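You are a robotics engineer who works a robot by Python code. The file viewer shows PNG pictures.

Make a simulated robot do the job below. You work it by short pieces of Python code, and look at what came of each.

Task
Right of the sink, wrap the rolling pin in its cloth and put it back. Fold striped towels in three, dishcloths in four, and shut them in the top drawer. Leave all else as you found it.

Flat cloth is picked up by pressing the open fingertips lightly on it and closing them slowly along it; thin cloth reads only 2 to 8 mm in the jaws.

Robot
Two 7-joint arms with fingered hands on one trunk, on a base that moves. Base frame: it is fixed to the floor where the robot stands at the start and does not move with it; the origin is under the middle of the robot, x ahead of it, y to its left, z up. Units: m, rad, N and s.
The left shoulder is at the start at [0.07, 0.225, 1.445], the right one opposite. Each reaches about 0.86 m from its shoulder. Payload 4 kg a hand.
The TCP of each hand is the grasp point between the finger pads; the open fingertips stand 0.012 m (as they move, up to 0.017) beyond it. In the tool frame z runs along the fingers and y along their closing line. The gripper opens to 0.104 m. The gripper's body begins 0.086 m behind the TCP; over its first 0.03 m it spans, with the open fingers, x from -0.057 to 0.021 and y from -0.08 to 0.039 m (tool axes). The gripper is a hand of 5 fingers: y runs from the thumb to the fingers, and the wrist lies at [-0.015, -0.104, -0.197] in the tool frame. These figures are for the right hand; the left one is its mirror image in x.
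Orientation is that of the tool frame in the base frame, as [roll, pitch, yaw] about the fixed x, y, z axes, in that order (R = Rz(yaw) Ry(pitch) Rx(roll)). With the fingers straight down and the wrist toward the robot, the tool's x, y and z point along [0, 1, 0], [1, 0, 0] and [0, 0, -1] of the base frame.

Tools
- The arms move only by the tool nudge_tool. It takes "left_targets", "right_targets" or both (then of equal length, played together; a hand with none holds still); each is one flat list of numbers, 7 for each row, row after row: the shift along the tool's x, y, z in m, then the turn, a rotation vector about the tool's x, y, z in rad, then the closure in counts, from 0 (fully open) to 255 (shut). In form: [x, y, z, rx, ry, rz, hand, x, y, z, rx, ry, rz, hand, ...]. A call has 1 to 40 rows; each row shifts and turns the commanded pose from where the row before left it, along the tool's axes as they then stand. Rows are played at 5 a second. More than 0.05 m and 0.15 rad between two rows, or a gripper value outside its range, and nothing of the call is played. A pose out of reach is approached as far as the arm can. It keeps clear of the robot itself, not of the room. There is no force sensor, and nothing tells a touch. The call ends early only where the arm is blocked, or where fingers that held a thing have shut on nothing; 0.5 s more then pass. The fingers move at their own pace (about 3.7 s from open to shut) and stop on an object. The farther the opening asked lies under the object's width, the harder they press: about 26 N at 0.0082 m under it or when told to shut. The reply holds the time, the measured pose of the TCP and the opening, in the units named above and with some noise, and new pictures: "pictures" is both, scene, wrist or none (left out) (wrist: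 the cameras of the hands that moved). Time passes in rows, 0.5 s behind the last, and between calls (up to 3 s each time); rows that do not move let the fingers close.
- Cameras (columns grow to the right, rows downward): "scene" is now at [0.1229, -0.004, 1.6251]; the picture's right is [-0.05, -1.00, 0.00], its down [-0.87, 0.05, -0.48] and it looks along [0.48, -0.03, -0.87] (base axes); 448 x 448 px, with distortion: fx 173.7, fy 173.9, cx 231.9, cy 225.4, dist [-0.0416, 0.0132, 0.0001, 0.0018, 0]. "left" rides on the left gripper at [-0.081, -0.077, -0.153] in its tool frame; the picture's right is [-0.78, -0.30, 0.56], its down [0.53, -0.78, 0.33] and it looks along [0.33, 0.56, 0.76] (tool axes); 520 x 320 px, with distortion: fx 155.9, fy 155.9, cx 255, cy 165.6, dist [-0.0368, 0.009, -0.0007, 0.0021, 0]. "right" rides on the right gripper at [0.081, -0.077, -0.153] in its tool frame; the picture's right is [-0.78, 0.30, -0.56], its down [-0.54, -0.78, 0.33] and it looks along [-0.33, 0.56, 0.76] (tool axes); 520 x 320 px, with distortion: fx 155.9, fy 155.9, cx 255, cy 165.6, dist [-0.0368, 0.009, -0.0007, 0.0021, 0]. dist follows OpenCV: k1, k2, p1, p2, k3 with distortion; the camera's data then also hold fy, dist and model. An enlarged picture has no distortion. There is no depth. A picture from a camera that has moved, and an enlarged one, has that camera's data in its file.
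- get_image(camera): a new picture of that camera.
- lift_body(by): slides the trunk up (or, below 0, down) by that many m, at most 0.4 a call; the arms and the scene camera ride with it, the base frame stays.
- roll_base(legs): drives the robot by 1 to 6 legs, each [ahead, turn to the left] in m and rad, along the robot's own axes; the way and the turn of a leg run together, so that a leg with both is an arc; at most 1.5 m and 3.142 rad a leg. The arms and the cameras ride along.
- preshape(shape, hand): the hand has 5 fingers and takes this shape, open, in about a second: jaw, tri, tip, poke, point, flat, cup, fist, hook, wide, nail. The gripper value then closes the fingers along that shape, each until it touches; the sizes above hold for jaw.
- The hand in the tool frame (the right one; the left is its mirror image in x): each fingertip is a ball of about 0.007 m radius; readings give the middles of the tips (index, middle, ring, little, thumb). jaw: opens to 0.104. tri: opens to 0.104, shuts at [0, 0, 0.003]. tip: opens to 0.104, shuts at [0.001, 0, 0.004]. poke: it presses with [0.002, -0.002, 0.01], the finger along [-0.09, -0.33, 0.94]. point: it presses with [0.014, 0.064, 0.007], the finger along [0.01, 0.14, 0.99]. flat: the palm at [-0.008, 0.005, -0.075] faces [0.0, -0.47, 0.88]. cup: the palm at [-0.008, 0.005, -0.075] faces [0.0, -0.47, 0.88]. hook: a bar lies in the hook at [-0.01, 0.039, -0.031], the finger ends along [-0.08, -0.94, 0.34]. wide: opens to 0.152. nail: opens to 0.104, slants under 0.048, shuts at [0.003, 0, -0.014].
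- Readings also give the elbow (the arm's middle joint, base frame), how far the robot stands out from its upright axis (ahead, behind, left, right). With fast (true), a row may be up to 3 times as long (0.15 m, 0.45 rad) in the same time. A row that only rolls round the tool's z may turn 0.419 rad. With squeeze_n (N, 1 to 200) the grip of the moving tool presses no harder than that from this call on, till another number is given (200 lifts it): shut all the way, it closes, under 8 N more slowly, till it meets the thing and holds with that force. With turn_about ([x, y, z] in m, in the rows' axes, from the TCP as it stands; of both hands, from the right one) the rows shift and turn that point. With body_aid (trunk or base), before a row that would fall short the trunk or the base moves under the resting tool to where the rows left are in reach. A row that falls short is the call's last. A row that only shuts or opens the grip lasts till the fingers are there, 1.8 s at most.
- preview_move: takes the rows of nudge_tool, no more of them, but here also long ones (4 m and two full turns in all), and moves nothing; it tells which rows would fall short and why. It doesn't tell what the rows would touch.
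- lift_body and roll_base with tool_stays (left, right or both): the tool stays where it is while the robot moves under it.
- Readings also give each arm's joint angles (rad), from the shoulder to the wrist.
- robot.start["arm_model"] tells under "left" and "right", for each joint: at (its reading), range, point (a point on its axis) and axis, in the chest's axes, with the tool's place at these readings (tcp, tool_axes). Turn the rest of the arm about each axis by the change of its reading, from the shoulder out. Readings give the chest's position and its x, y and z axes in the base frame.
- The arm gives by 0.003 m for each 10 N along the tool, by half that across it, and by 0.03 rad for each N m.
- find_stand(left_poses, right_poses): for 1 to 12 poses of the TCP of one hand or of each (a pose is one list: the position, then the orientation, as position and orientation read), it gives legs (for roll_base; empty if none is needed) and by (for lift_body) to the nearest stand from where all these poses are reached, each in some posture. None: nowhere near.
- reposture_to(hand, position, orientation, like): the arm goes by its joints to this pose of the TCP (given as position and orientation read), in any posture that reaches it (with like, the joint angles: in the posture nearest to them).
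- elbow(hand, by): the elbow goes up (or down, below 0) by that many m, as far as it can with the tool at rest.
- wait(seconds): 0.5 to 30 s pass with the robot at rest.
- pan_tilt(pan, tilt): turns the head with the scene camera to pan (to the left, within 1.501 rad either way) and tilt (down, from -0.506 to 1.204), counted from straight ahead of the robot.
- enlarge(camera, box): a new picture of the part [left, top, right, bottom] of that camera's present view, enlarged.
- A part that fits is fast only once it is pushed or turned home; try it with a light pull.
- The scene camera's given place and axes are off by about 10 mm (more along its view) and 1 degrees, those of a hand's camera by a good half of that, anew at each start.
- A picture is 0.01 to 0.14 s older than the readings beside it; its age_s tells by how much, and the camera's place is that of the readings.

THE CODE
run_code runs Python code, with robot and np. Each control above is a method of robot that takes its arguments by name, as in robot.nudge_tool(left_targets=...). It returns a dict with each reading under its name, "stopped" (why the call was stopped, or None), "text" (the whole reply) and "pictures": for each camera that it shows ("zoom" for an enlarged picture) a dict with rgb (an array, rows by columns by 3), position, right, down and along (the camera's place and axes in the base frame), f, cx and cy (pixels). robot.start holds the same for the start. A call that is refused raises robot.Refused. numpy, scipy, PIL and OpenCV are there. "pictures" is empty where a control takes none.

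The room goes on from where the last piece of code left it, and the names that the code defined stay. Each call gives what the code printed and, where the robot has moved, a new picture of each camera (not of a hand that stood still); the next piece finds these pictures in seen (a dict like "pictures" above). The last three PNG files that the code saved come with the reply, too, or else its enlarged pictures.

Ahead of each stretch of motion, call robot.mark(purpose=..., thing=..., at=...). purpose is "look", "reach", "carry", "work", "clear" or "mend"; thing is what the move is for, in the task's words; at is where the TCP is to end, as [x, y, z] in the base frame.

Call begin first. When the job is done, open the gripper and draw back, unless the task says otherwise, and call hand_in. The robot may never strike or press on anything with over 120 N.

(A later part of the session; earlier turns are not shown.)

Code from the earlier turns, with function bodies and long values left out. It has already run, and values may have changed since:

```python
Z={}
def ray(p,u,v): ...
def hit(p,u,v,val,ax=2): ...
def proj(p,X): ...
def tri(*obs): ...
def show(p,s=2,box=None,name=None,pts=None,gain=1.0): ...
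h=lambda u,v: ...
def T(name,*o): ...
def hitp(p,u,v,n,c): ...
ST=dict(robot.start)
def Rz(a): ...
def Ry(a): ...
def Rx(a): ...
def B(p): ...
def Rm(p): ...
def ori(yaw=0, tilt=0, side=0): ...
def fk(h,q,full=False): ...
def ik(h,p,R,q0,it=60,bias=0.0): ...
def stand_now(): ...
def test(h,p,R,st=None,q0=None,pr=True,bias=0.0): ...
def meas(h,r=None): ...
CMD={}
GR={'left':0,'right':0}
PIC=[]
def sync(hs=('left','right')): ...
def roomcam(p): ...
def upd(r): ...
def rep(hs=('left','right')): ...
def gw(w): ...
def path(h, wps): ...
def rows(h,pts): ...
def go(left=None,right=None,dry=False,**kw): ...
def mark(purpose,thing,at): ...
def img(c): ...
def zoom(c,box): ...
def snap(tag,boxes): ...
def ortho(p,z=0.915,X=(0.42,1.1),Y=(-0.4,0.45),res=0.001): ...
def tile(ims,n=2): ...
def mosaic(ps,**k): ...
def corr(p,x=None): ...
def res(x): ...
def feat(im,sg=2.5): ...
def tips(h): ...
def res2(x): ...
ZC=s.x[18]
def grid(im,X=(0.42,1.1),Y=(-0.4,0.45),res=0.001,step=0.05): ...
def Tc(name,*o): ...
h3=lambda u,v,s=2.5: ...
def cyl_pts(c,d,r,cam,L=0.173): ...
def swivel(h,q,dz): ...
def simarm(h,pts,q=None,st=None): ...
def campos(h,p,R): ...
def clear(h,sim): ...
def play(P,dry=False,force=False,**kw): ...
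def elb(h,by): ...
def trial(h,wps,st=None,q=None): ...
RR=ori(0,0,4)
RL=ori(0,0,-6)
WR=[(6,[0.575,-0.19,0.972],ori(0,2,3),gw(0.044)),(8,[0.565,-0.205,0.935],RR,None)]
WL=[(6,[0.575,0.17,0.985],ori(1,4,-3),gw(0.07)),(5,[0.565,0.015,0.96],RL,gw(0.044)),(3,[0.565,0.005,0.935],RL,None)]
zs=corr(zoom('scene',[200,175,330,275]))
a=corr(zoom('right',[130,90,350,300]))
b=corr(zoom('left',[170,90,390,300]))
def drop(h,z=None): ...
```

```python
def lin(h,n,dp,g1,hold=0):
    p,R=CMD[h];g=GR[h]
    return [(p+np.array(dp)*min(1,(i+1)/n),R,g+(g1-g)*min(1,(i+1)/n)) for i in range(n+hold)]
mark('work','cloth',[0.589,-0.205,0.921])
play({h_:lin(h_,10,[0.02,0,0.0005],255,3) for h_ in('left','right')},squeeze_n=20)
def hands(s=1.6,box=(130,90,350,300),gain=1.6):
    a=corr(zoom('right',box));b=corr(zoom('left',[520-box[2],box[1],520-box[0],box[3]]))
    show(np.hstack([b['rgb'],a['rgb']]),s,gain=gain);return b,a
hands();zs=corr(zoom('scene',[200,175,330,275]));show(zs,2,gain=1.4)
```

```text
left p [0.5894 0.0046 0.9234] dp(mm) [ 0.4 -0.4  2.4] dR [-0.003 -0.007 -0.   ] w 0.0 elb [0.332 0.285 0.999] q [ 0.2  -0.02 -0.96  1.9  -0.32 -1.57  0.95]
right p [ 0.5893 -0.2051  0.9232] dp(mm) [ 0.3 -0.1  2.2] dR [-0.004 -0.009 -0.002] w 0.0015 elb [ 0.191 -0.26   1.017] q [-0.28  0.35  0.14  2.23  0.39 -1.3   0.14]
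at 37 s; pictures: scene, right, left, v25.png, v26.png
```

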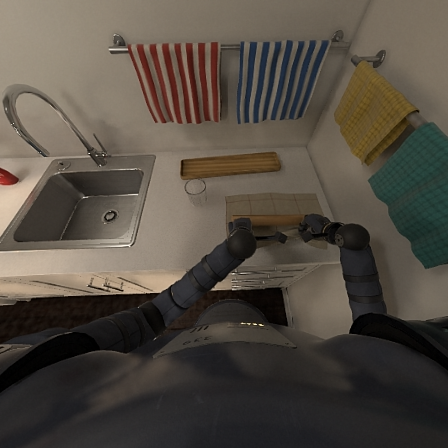

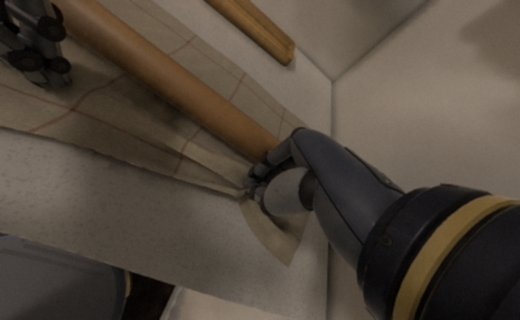

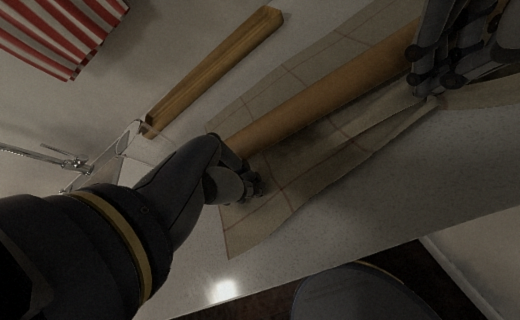

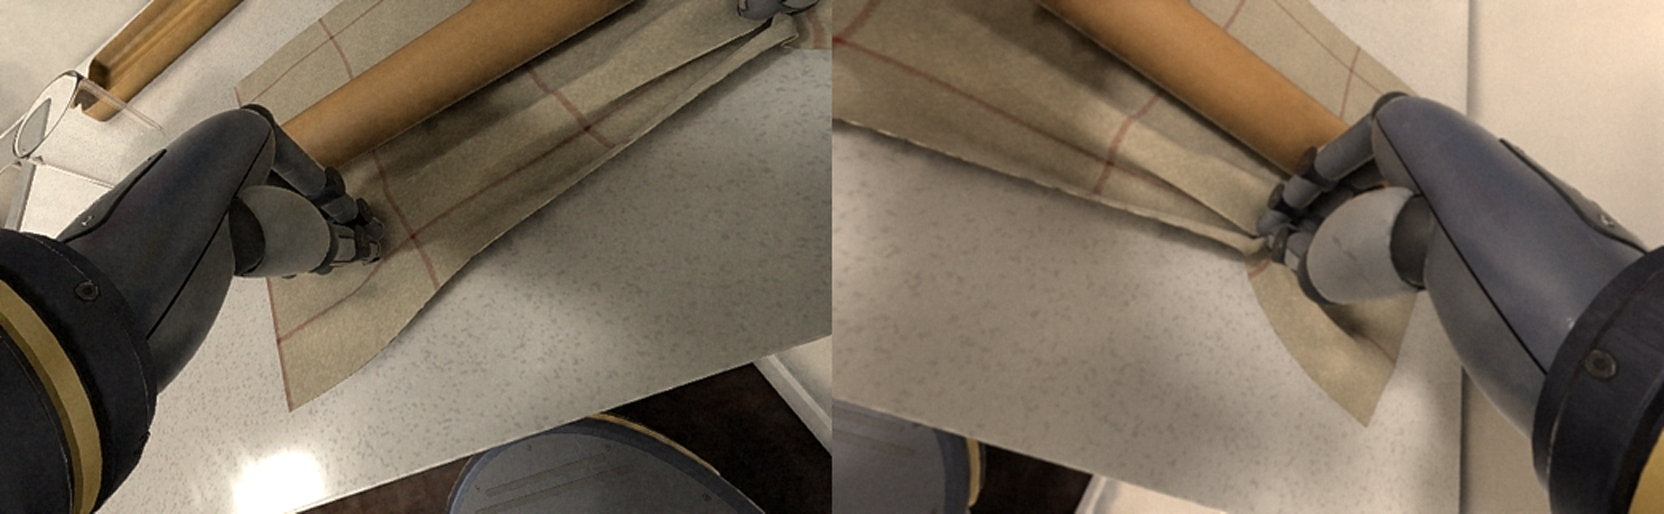

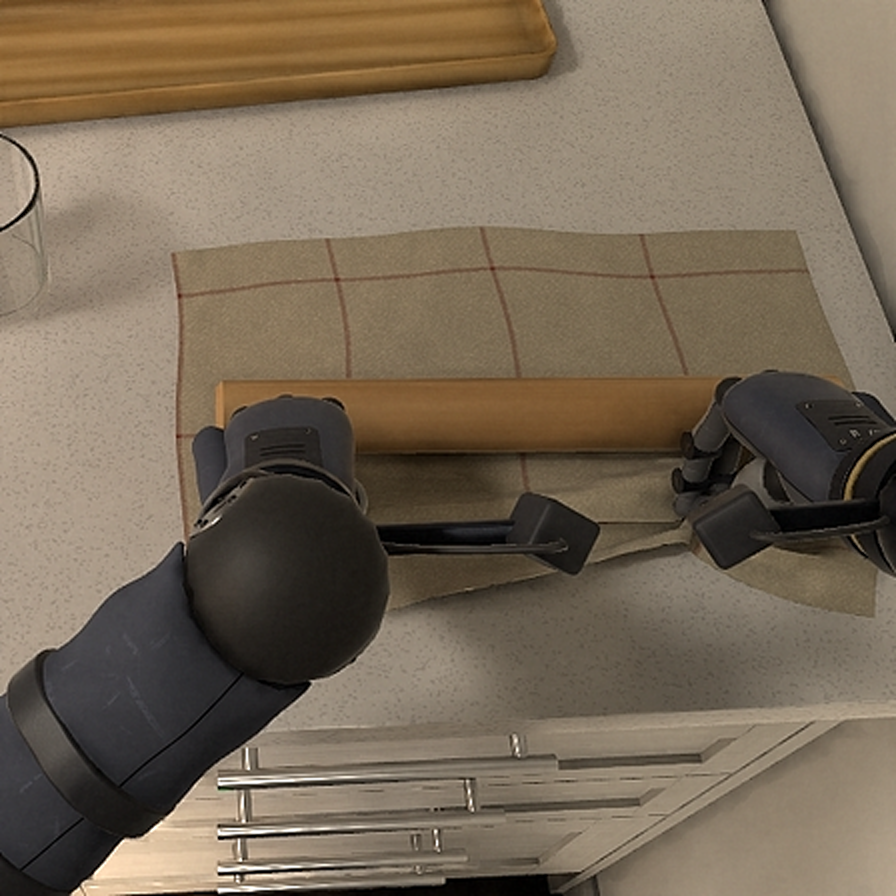

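```python
b=corr(PIC[-2]) if PIC[-2]['cam']=='left' else None
for uv in[(290,410),(350,375),(410,322),(445,283)]: print(hit(b,uv[0]/1.6,uv[1]/1.6,ZC+0.001))
print(tips('left'),tips('right'))
```

```text
[0.5267 0.0757 0.9127]
[0.5303 0.037  0.9127]
[ 0.5411 -0.002   0.9127]
[ 0.5505 -0.0256  0.9127]
[[ 0.5928 -0.0016  0.9193]
 [ 0.5909  0.0149  0.9183]
 [ 0.5896  0.0308  0.9205]
 [ 0.5913  0.0483  0.931 ]
 [ 0.5827  0.0047  0.9192]] [[ 0.5957 -0.1974  0.9193]
 [ 0.5955 -0.2156  0.9205]
 [ 0.5929 -0.2333  0.9206]
 [ 0.5942 -0.2484  0.9322]
 [ 0.5922 -0.2051  0.9243]]
at 37 s; pictures: none, as the robot has not moved
```

```python
mark('mend','cloth',[0.573,0.01,0.921])
RL2=ori(0,3,-5)
go(left=[(2,[0.587,0.006,0.932],None,gw(0.012)),(5,[0.574,0.01,0.932],RL2,gw(0.038)),(1,None,None,None),(3,[0.574,0.01,0.9205],None,None)])
print(tips('left'))
play({'left':lin('left',9,[0.016,0,-0.0003],255,3)})
print(tips('left'))
hands();
```

```text
left p [0.5725 0.0104 0.9239] dp(mm) [-1.5  0.4  3.4] dR [-0.005  0.004 -0.001] w 0.0375 elb [0.322 0.296 0.996] q [ 0.18  0.02 -1.02  1.95 -0.38 -1.58  0.98]
[[0.5982 0.0039 0.9223]
 [0.5987 0.0209 0.9203]
 [0.5994 0.0373 0.9225]
 [0.6016 0.0544 0.9331]
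 [0.5458 0.0093 0.9192]]
left p [0.589  0.0102 0.9216] dp(mm) [-1.   0.2  1.4] dR [ 0.    -0.005  0.   ] w 0.0025 elb [0.331 0.294 0.998] q [ 0.2   0.01 -1.    1.91 -0.37 -1.55  0.97]
[[0.5972 0.0047 0.9183]
 [0.594  0.0213 0.9194]
 [0.5915 0.0373 0.919 ]
 [0.5949 0.0537 0.9298]
 [0.5852 0.0113 0.9199]]
at 43 s; pictures: scene, left, v27.png
```

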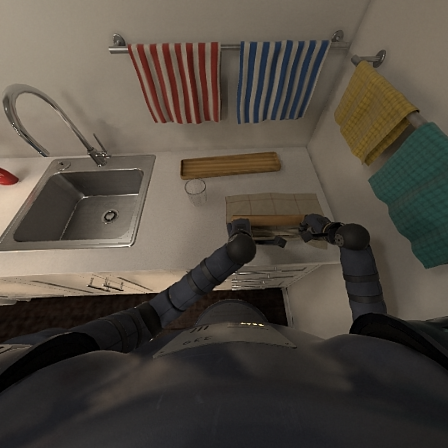

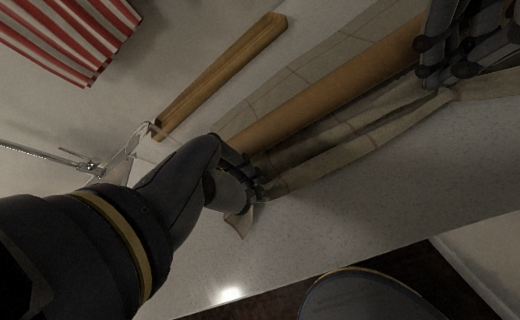

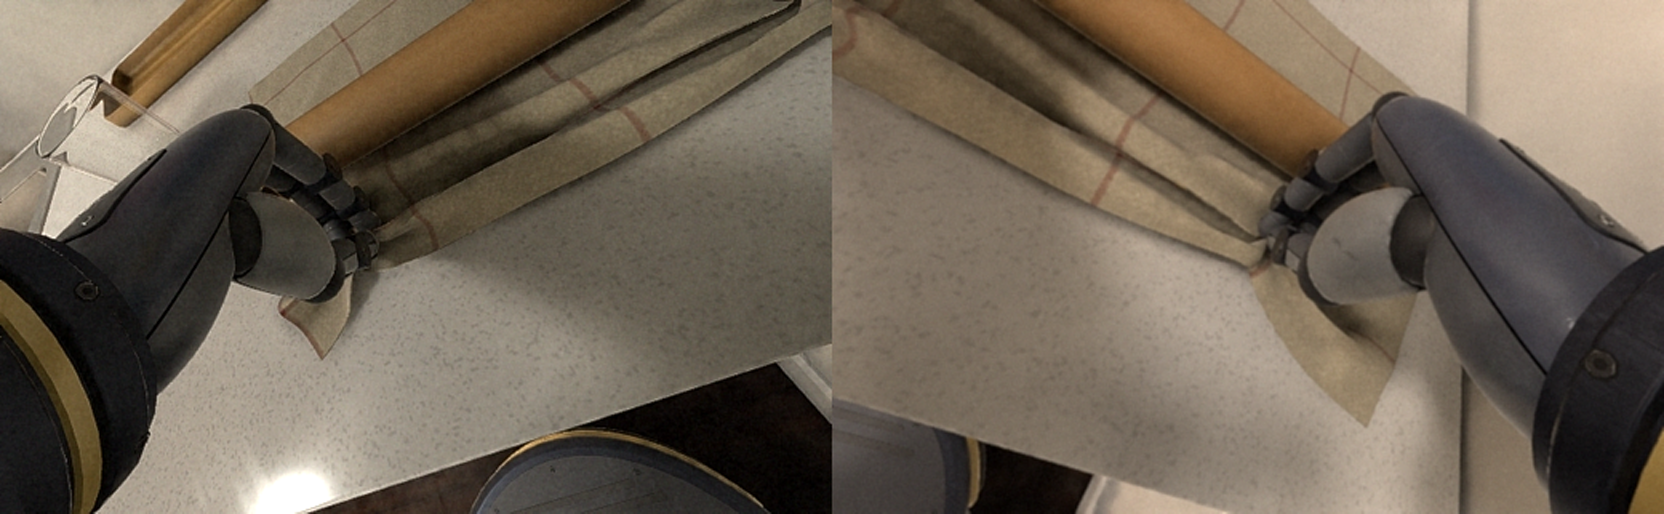

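```python
mark('work','cloth',[0.675,-0.205,0.972])
def both(seq,yl,yr,sl=-5,sr=4,yawl=0,yawr=0,**kw):
    # seq: (rows, X, Z, tilt, grip[, dY])
    L=[(w[0],[w[1],yl+(w[5] if len(w)>5 else 0),w[2]],ori(yawl,w[3],sl),w[4]) for w in seq]
    R=[(w[0],[w[1],yr+(w[5] if len(w)>5 else 0),w[2]],ori(yawr,w[3],sr),w[4]) for w in seq]
    return go(left=L,right=R,**kw)
both([(3,0.602,0.955,0,None),(3,0.635,0.976,-6,None),(4,0.675,0.974,-15,None)],0.01,-0.205)
hands();zs=corr(zoom('scene',[200,160,330,270]));show(zs,2,gain=1.4)
```

```text
right wall 0.023 rail 0.001 ikerr 0.000 end elbow [ 0.3591 -0.2744  1.0344] q [ 0.28  0.41 -0.02  1.91  0.47 -1.76  0.21] min|q6| 1.33
Traceback (most recent call last):
  File "code30", line 8, in <module>
    both([(3,0.602,0.955,0,None),(3,0.635,0.976,-6,None),(4,0.675,0.974,-15,None)],0.01,-0.205)
    ~~~~^^^^^^^^^^^^^^^^^^^^^^^^^^^^^^^^^^^^^^^^^^^^^^^^^^^^^^^^^^^^^^^^^^^^^^^^^^^^^^^^^^^^^^^
  File "code30", line 7, in both
    return go(left=L,right=R,**kw)
  File "code21", line 27, in play
    if bad and not(dry or force): raise RuntimeError('clearance')
                                  ^^^^^^^^^^^^^^^^^^^^^^^^^^^^^^^
RuntimeError: clearance
at 43 s; pictures: none, as the robot has not moved
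```

```python
for k in(1,2,'d','e'):
    Z[k]=roomcam(Z[k]) if 'cam' not in Z[k] else Z[k];Z[k]['cam']='scene'
d1=zoom('scene',[325,45,430,175]);d2=zoom('scene',[350,110,448,275]);d3=zoom('scene',[105,25,230,135])
show(d1,2,gain=1.4);show(d2,2,gain=1.4);show(np.hstack([Z['d']['rgb'],Z['e']['rgb']]),2,gain=1.4)
```

```text
at 43 s; pictures: v28.png, v29.png, v30.png
```

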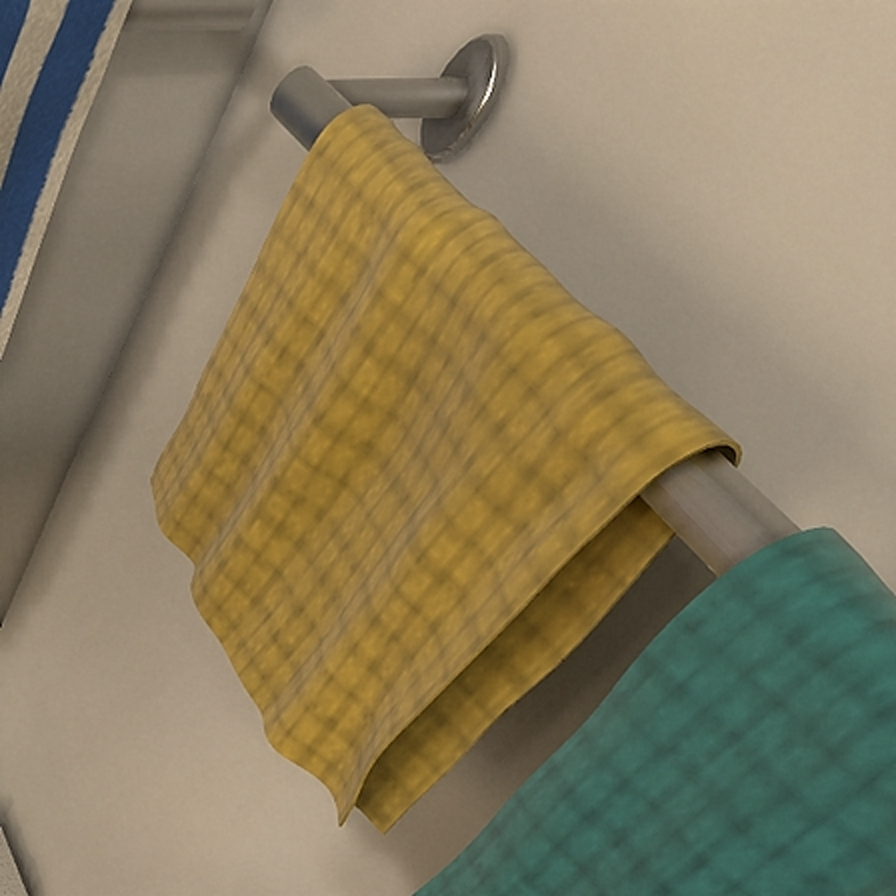

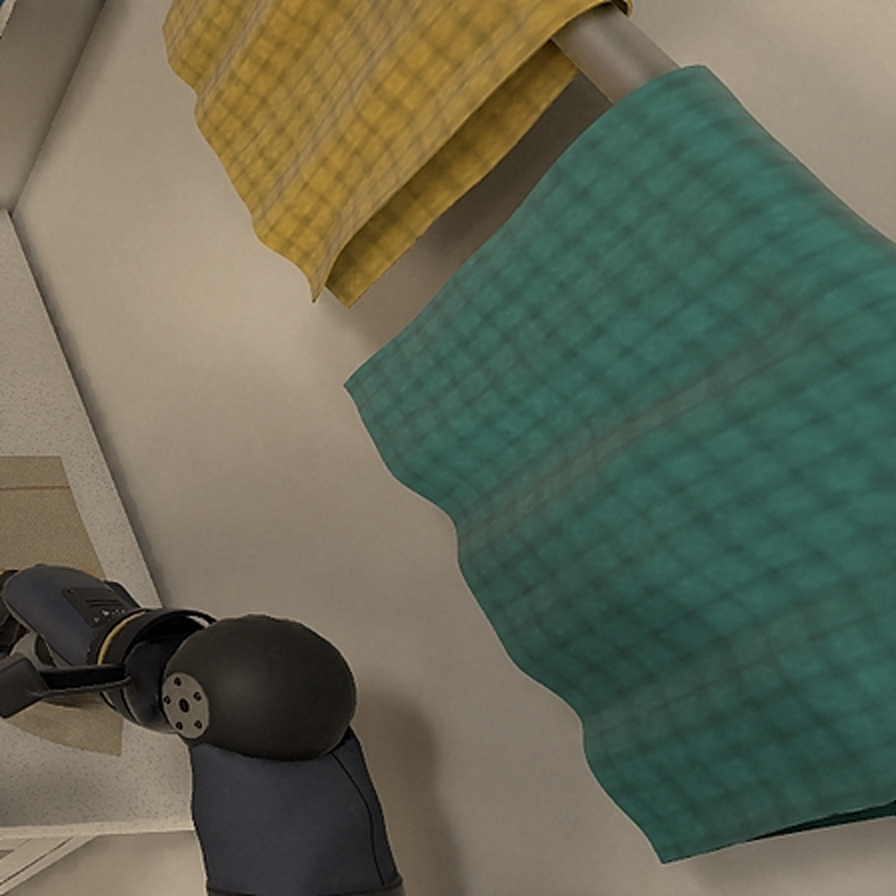

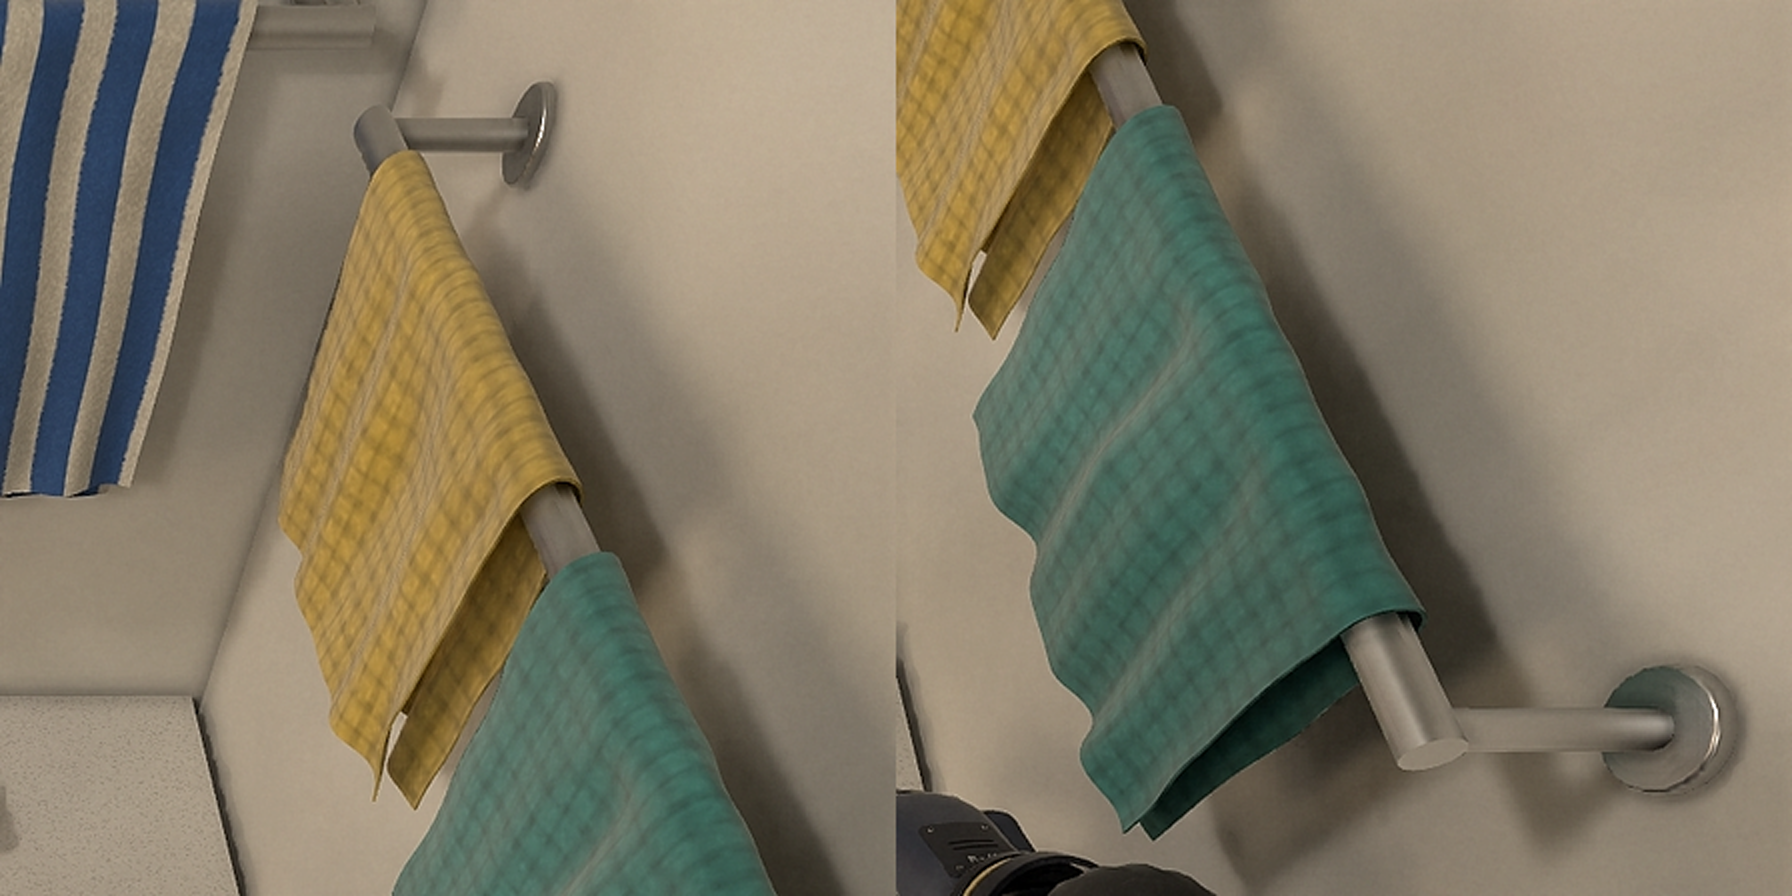

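```python
Tc('ye front near',(d1,*h(342,826)),(Z['d'],*h(375,800)))
Tc('ye back near',(d1,*h(386,833)),(Z['d'],*h(416,809)))
Tc('ye front far',(d1,*h(151,480)),(Z['d'],*h(283,465)))
Tc('gr front far',(d2,*h(345,385)),(Z['e'],*h(974-896,413)))
Tc('gr front near',(d2,*h(664,863)),(Z['e'],*h(1125-896,832)))
Tc('rail far end',(d1,*h(292,88)),(Z['d'],*h(373,122)))
Tc('post wall',(d1,*h(462,97)),(Z['d'],*h(526,134)))
Tc('ye top near',(d1,*h(715,446)),(Z['d'],*h(556,481)))
Tc('ye top far',(d1,*h(355,106)),(Z['d'],*h(405,151)))
Tc('gr top far',(d1,*h(800,531)),(Z['d'],*h(592,554)))
for y in(-0.305,-0.31): print(hit(corr(Z['e']),*h(1390-896,611),y,1),hit(corr(Z['e']),*h(1433-896,754),y,1),hit(corr(Z['e']),*h(1152-896,840),y-0.008,1))
```

```text
ye front near [ 0.658  -0.2876  1.1891] [0.0003, 0.0003]
ye back near [ 0.6556 -0.3057  1.1865] [0.0001, 0.0001]
ye front far [ 0.8928 -0.2922  1.1943] [0.0019, 0.0019]
gr front far [ 0.6121 -0.2878  1.1811] [0.0007, 0.0007]
gr front near [ 0.3829 -0.2853  1.1941] [0.0008, 0.0008]
rail far end [ 0.939  -0.3001  1.3191] [0.0002, 0.0002]
post wall [ 0.9248 -0.3638  1.3198] [0.0004, 0.0004]
ye top near [ 0.6492 -0.2938  1.3294] [0.0002, 0.0002]
ye top far [ 0.8921 -0.2999  1.3274] [0.0001, 0.0001]
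gr top far [ 0.6112 -0.2959  1.3275] [0.0001, 0.0001]
[ 0.3881 -0.305   1.3155] [ 0.3432 -0.305   1.308 ] [ 0.3951 -0.313   1.1673]
[ 0.3922 -0.31    1.3103] [ 0.3466 -0.31    1.3027] [ 0.3993 -0.318   1.1599]
at 43 s; pictures: none, as the robot has not moved
```

```python
SIDEZ=1.18;WALLY=-0.364
both([(3,0.602,0.955,0,None),(3,0.635,0.976,-5,None),(4,0.675,0.974,-12,None)],0.01,-0.205,sl=-7,sr=0)
hands();zs=corr(zoom('scene',[200,160,330,270]));show(zs,2,gain=1.4)
```

```text
left p [0.6744 0.0105 0.9737] dp(mm) [-0.6  0.5 -0.3] dR [ 0.002 -0.003 -0.002] w 0.0 elb [0.462 0.292 1.063] q [ 0.64  0.   -0.9   1.67  0.22 -1.71  1.  ]
right p [ 0.6754 -0.2056  0.9745] dp(mm) [ 0.4 -0.6  0.5] dR [-0.003 -0.004 -0.003] w 0.0012 elb [ 0.352 -0.269  1.029] q [ 0.25  0.39 -0.04  1.97  0.38 -1.74  0.18]
at 45 s; pictures: scene, right, left, v31.png, v32.png
```

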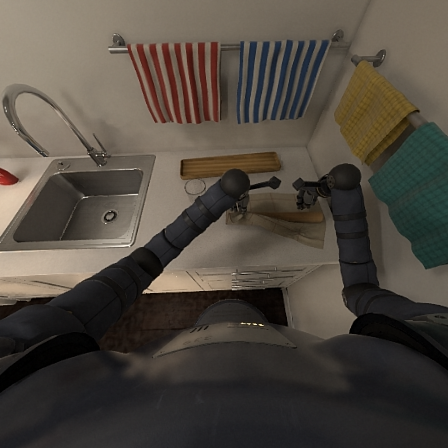

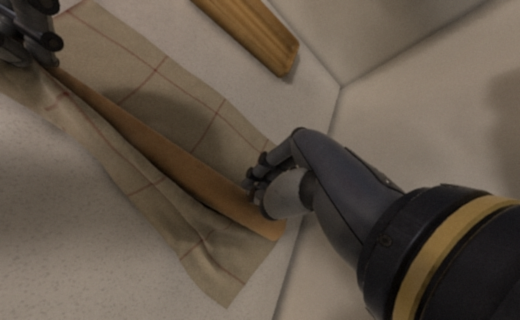

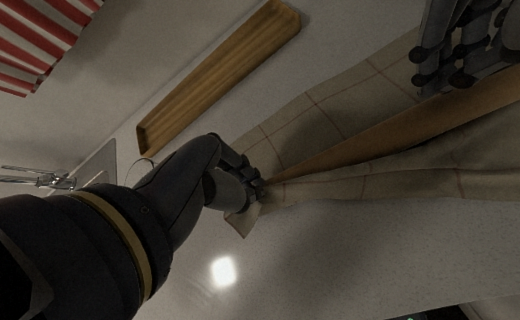

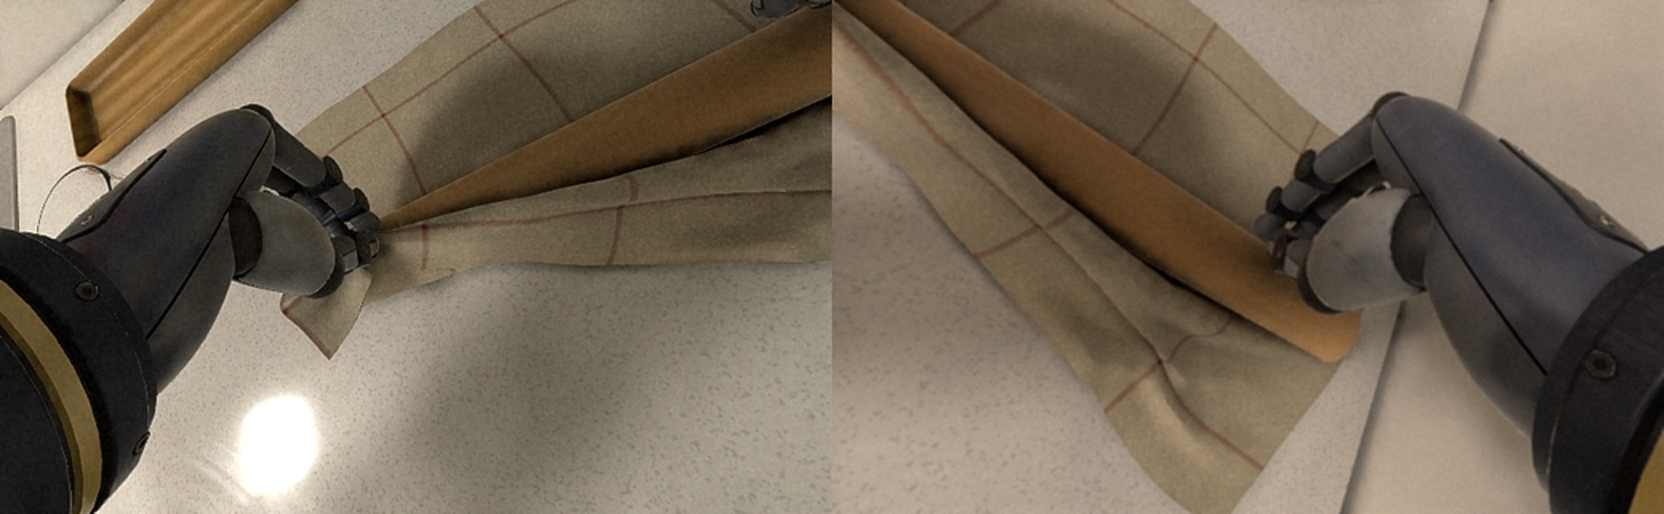

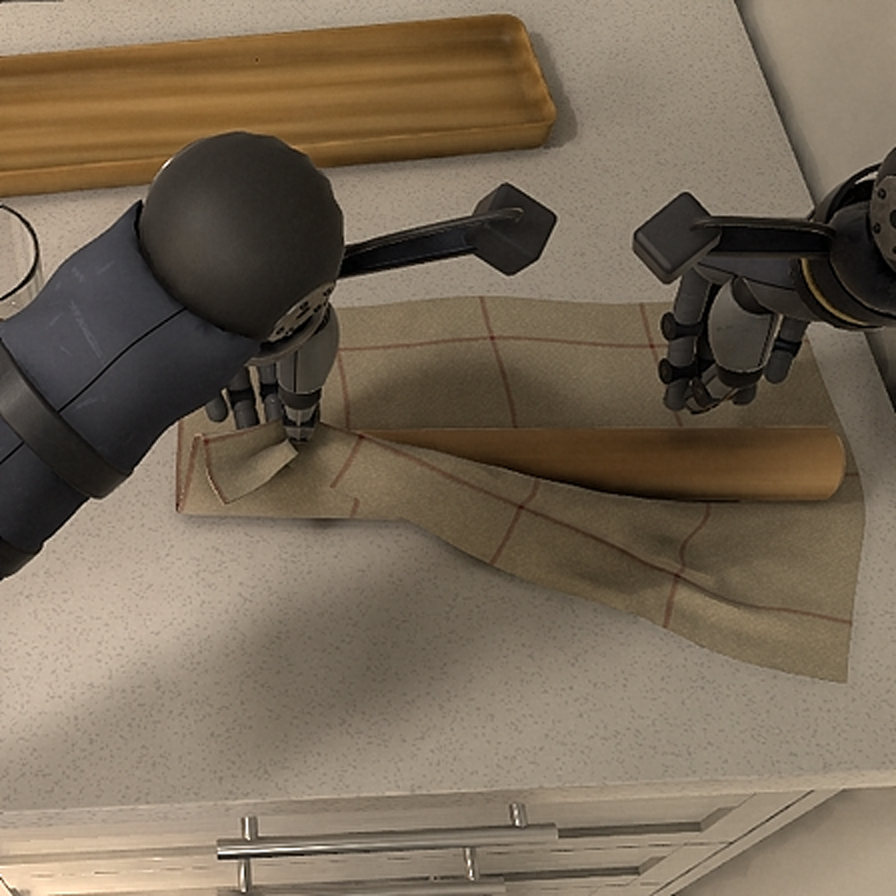

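```python
a=corr(img('right'));b=corr(img('left'))
k=dict(z=ZC,X=(0.48,0.85),Y=(-0.37,0.13),res=0.0007)
g=lambda im:grid(im,X=k['X'],Y=k['Y'],res=k['res'])
show(tile([g(ortho(zs,**k)),g(ortho(a,**k))]),1.2)
```

```text
at 45 s; pictures: v33.png
```

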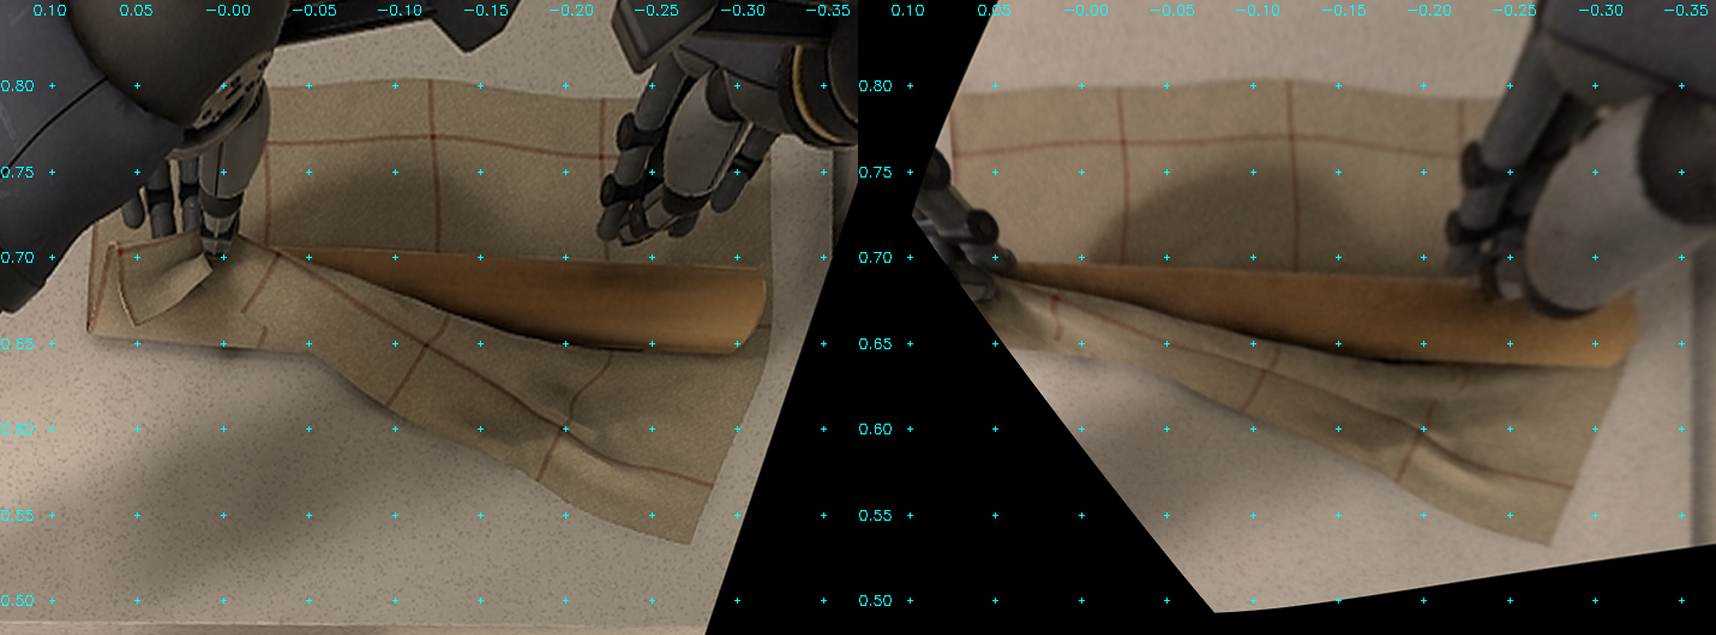

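```python
mark('mend','cloth',[0.585,-0.21,0.921])
RR2=ori(-12,3,3)
go(right=[(4,[0.62,-0.208,0.978],ori(-6,-3,1),gw(0.02)),(4,[0.586,-0.21,0.95],RR2,gw(0.032)),(3,[0.585,-0.21,0.9205],None,None)])
print(tips('right'))
a0=corr(zoom('right',[190,130,320,260]))
play({'right':lin('right',8,[0.008,-0.002,-0.0003],255,3)})
print(tips('right'))
a=corr(zoom('right',[190,130,320,260]));b=corr(zoom('left',[370,20,520,170]))
show(np.hstack([a0['rgb'],a['rgb']]),1.6,gain=1.7);show(b,2,gain=1.8)
```

```text
right p [ 0.5841 -0.2101  0.9237] dp(mm) [-0.9 -0.1  3.2] dR [-0.005 -0.006 -0.002] w 0.0316 elb [ 0.173 -0.237  1.014] q [-0.33  0.28  0.11  2.29  0.14 -1.27  0.33]
[[ 0.6078 -0.2089  0.9215]
 [ 0.6045 -0.226   0.9209]
 [ 0.6005 -0.2425  0.9241]
 [ 0.599  -0.2576  0.9353]
 [ 0.5613 -0.2063  0.9191]]
right p [ 0.5932 -0.2124  0.9215] dp(mm) [ 0.2 -0.4  1.3] dR [-0.007 -0.008 -0.003] w 0.0028 elb [ 0.181 -0.238  1.012] q [-0.3   0.28  0.1   2.26  0.14 -1.27  0.33]
[[ 0.6027 -0.2074  0.9187]
 [ 0.5962 -0.2234  0.9197]
 [ 0.5914 -0.2401  0.9206]
 [ 0.5894 -0.2554  0.932 ]
 [ 0.597  -0.2133  0.9235]]
at 51 s; pictures: scene, right, v34.png, v35.png
```

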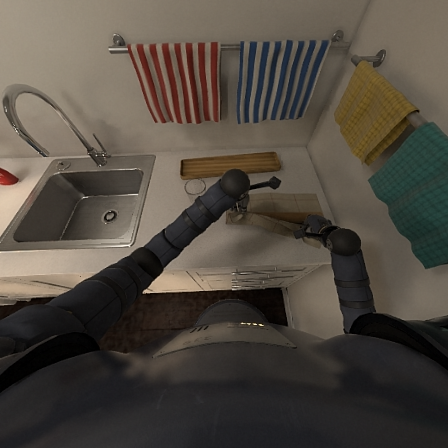

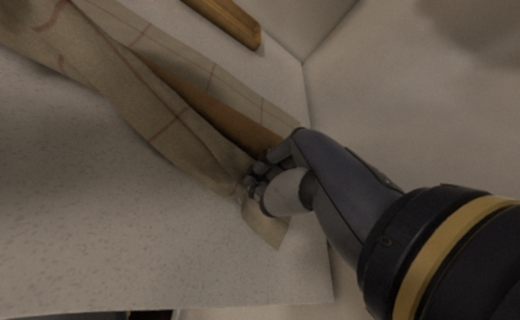

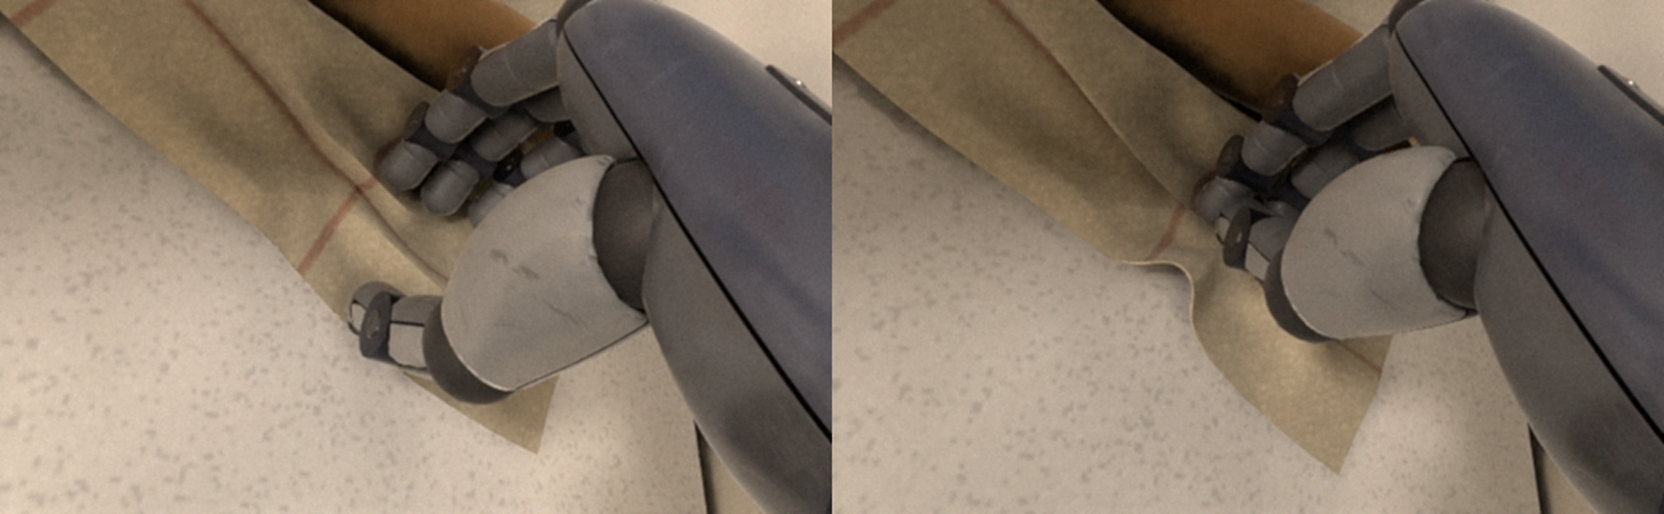

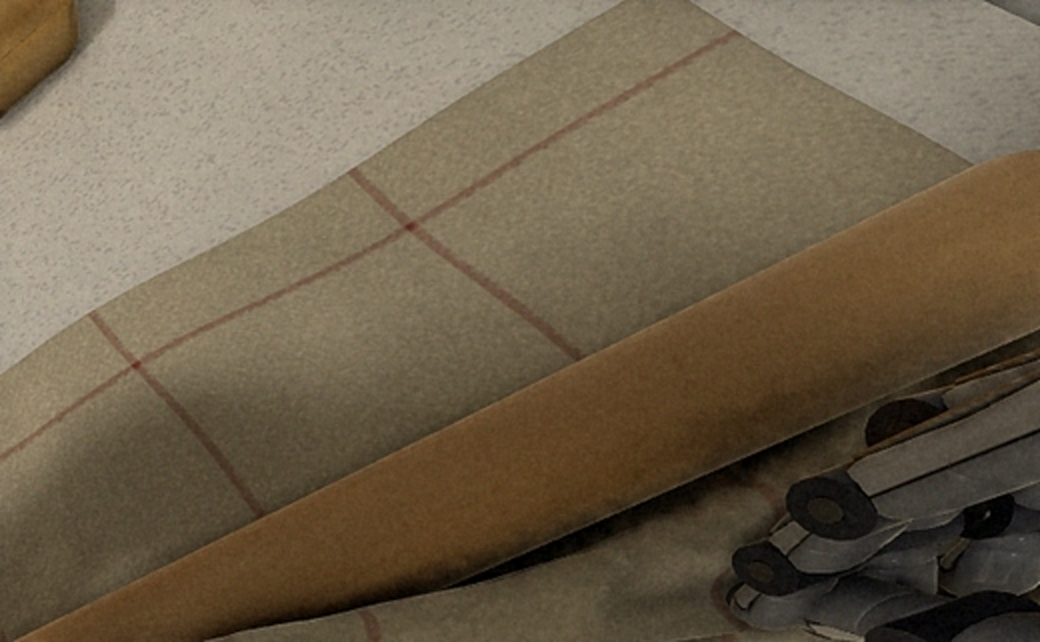

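```python
print(ST['right_fingertips'],ST['left_fingertips'])
go(right=[(3,[0.60,-0.212,0.948],None,None)])
print(ST['right_fingertips'])
a=corr(zoom('right',[190,130,320,260]));b=corr(zoom('scene',[280,180,340,255]))
show(a,2,gain=1.7);show(b,2,gain=1.6)
```

```text
[[0.0067, 0.008, 0.0036], [-0.0103, 0.0051, 0.0016], [-0.0275, 0.004, -0.0001], [-0.0424, 0.0059, -0.0122], [0.0, 0.004, -0.0018]] [[-0.0062, 0.0091, 0.0054], [0.0113, 0.0049, 0.0015], [0.0275, 0.0008, -0.0007], [0.0427, 0.0023, -0.0117], [0.0005, -0.0034, 0.0009]]
right p [ 0.5994 -0.2117  0.9481] dp(mm) [-0.6  0.3  0.1] dR [-0.005 -0.006 -0.002] w 0.0019 elb [ 0.2   -0.243  1.009] q [-0.24  0.3   0.11  2.31  0.17 -1.38  0.34]
[[0.0059, 0.0092, 0.0031], [-0.0113, 0.0035, 0.002], [-0.0286, 0.0027, 0.0003], [-0.0432, 0.0049, -0.0121], [0.0, 0.004, -0.0018]]
at 52 s; pictures: scene, right, v36.png, v37.png
```

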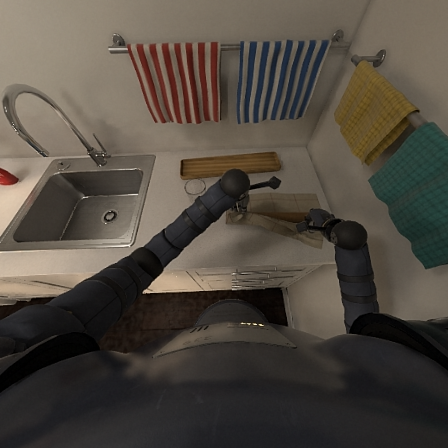

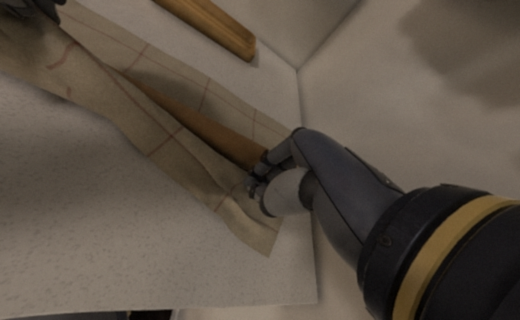

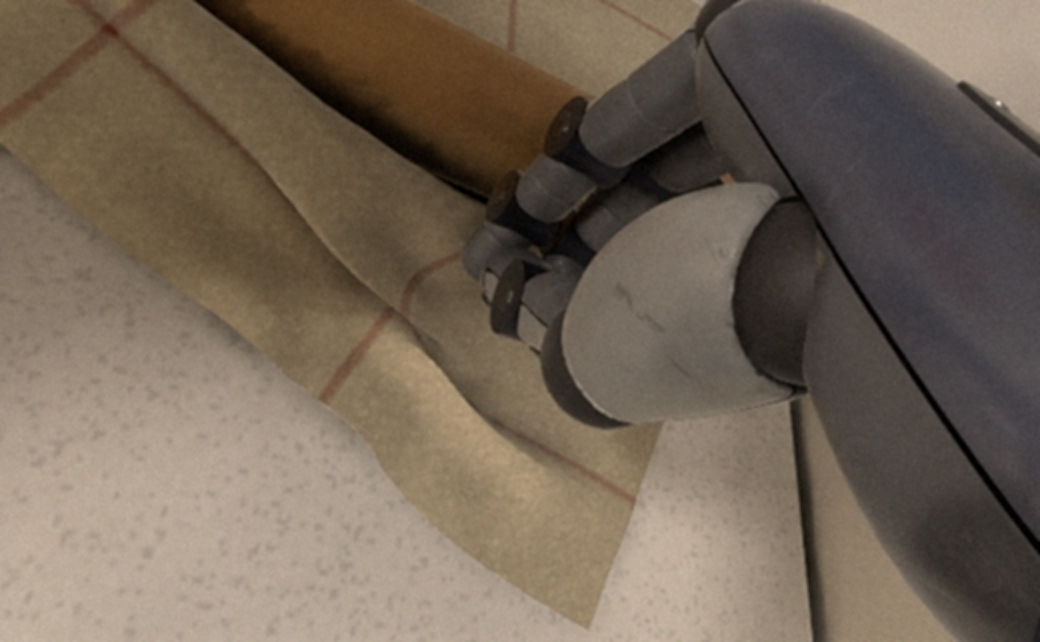

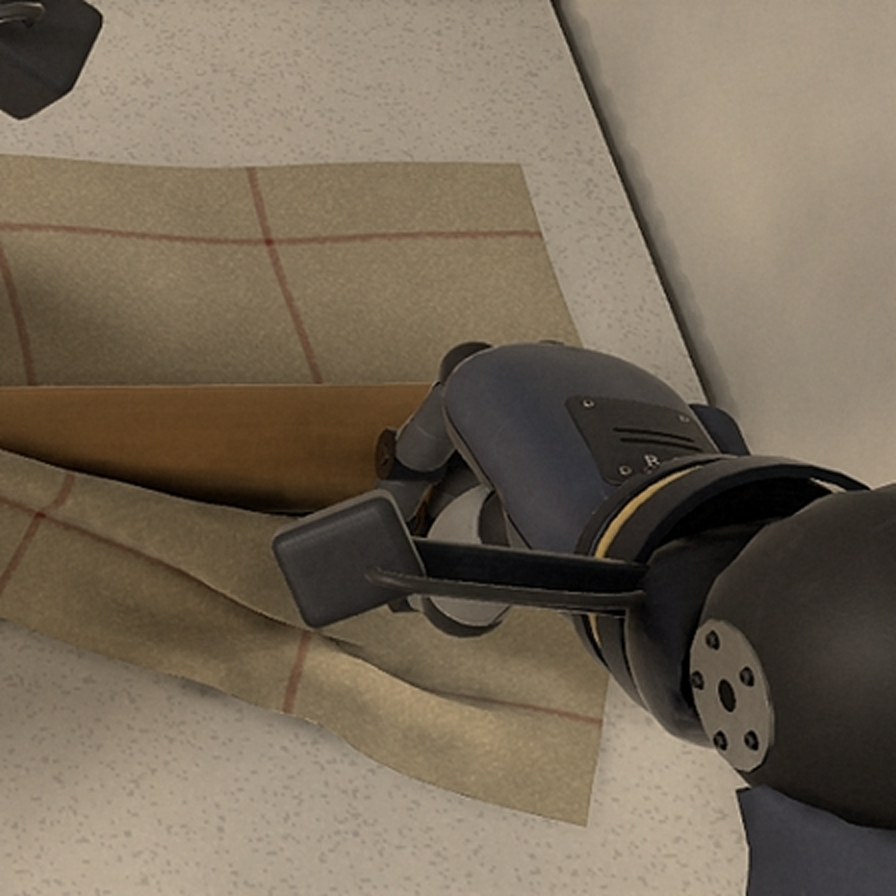

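```python
RR2=ori(-12,2,3)
go(right=[(6,[0.589,-0.228,0.94],RR2,gw(0.045)),(2,[0.587,-0.23,0.932],None,None),(3,[0.587,-0.23,0.9203],None,None)])
print(tips('right'))
a0=corr(zoom('right',[190,130,320,260]))
play({'right':lin('right',10,[0.003,-0.001,0],gw(0.012),0)},squeeze_n=6)
print(tips('right'))
a=corr(zoom('right',[190,130,320,260]))
show(np.hstack([a0['rgb'],a['rgb']]),1.6,gain=1.7)
```

```text
right p [ 0.5866 -0.23    0.9232] dp(mm) [-0.4  0.   2.9] dR [-0.008 -0.002 -0.002] w 0.0446 elb [ 0.179 -0.249  1.016] q [-0.31  0.31  0.16  2.26  0.22 -1.29  0.3 ]
[[ 0.6175 -0.2299  0.9202]
 [ 0.613  -0.2465  0.9197]
 [ 0.6096 -0.2627  0.9233]
 [ 0.6079 -0.2792  0.9339]
 [ 0.5572 -0.2244  0.9186]]
right p [ 0.5898 -0.2303  0.9212] dp(mm) [-0.2  0.7  0.9] dR [-0.01  -0.005 -0.003] w 0.0158 elb [ 0.181 -0.249  1.015] q [-0.31  0.31  0.16  2.25  0.21 -1.28  0.3 ]
[[ 0.6024 -0.2268  0.9188]
 [ 0.6016 -0.2438  0.9183]
 [ 0.5953 -0.2606  0.92  ]
 [ 0.5931 -0.2757  0.9319]
 [ 0.5825 -0.2272  0.9199]]
at 57 s; pictures: scene, right, v38.png
```

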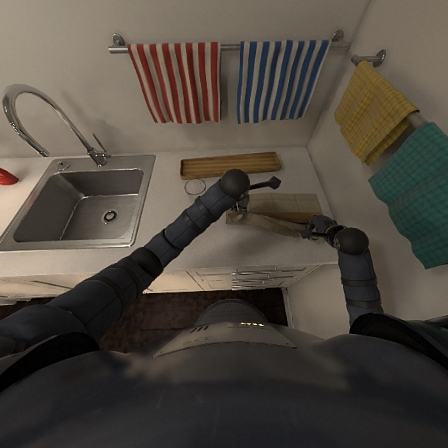

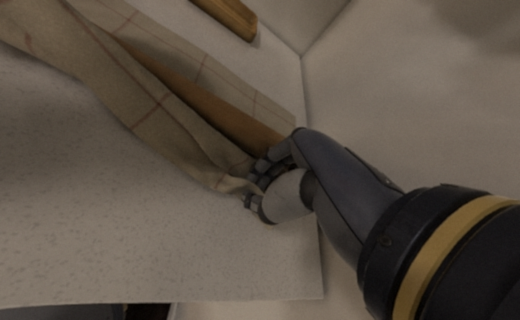

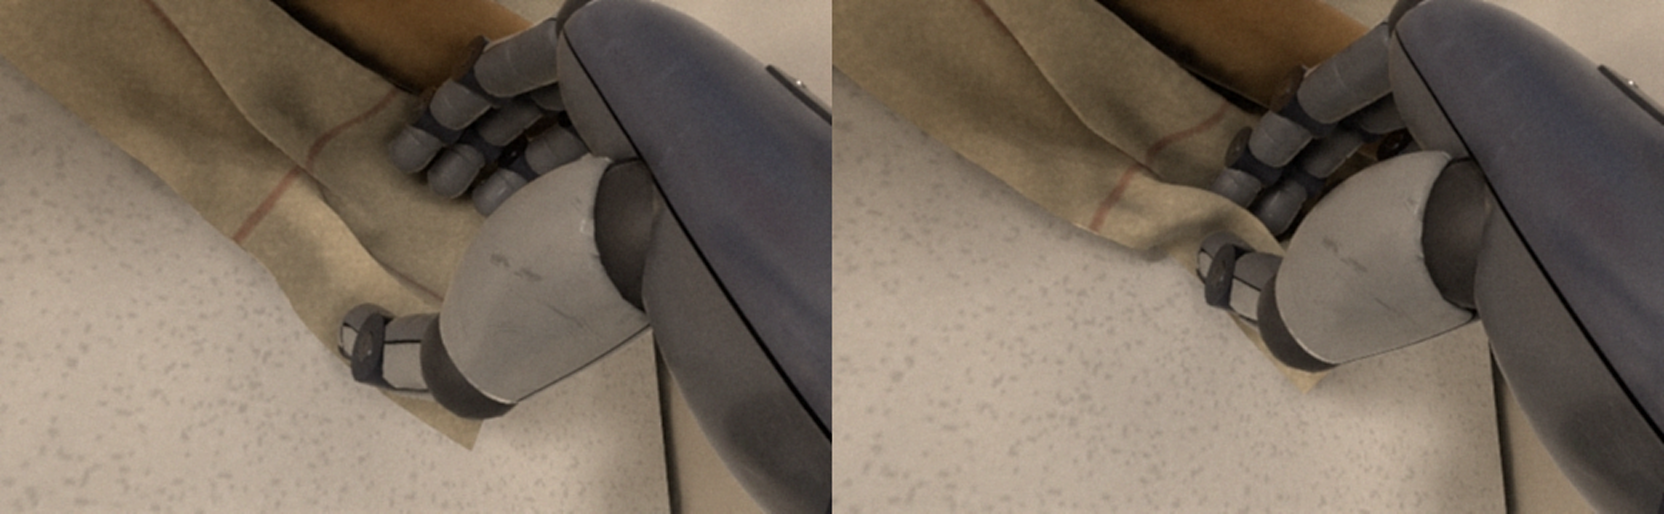

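```python
play({'right':lin('right',4,[0.0,0,-0.0004],255,3)},squeeze_n=6)
print(ST['right_fingertips'])
a0=corr(zoom('right',[190,130,320,260]))
go(right=[(3,[0.60,-0.228,0.948],None,None)])
print(ST['right_fingertips'])
a=corr(zoom('right',[190,130,320,260]))
show(np.hstack([a0['rgb'],a['rgb']]),1.6,gain=1.7)
```

```text
right p [ 0.5898 -0.2303  0.9218] dp(mm) [-0.2  0.7  1.9] dR [-0.01  -0.005 -0.003] w 0.0081 elb [ 0.181 -0.249  1.015] q [-0.31  0.31  0.16  2.25  0.21 -1.28  0.3 ]
[[0.0058, 0.0081, 0.003], [-0.0112, 0.0112, 0.0032], [-0.0277, 0.0061, 0.0005], [-0.0429, 0.008, -0.013], [0.0013, -0.0061, 0.0009]]
right p [ 0.5997 -0.2277  0.9481] dp(mm) [-0.3  0.3  0.1] dR [-0.008 -0.002 -0.002] w 0.0071 elb [ 0.203 -0.254  1.012] q [-0.24  0.33  0.15  2.29  0.22 -1.39  0.32]
[[0.0058, 0.0081, 0.003], [-0.0108, 0.0098, 0.0033], [-0.0277, 0.0061, 0.0005], [-0.0429, 0.008, -0.013], [0.0013, -0.0061, 0.0009]]
at 60 s; pictures: scene, right, v39.png
```

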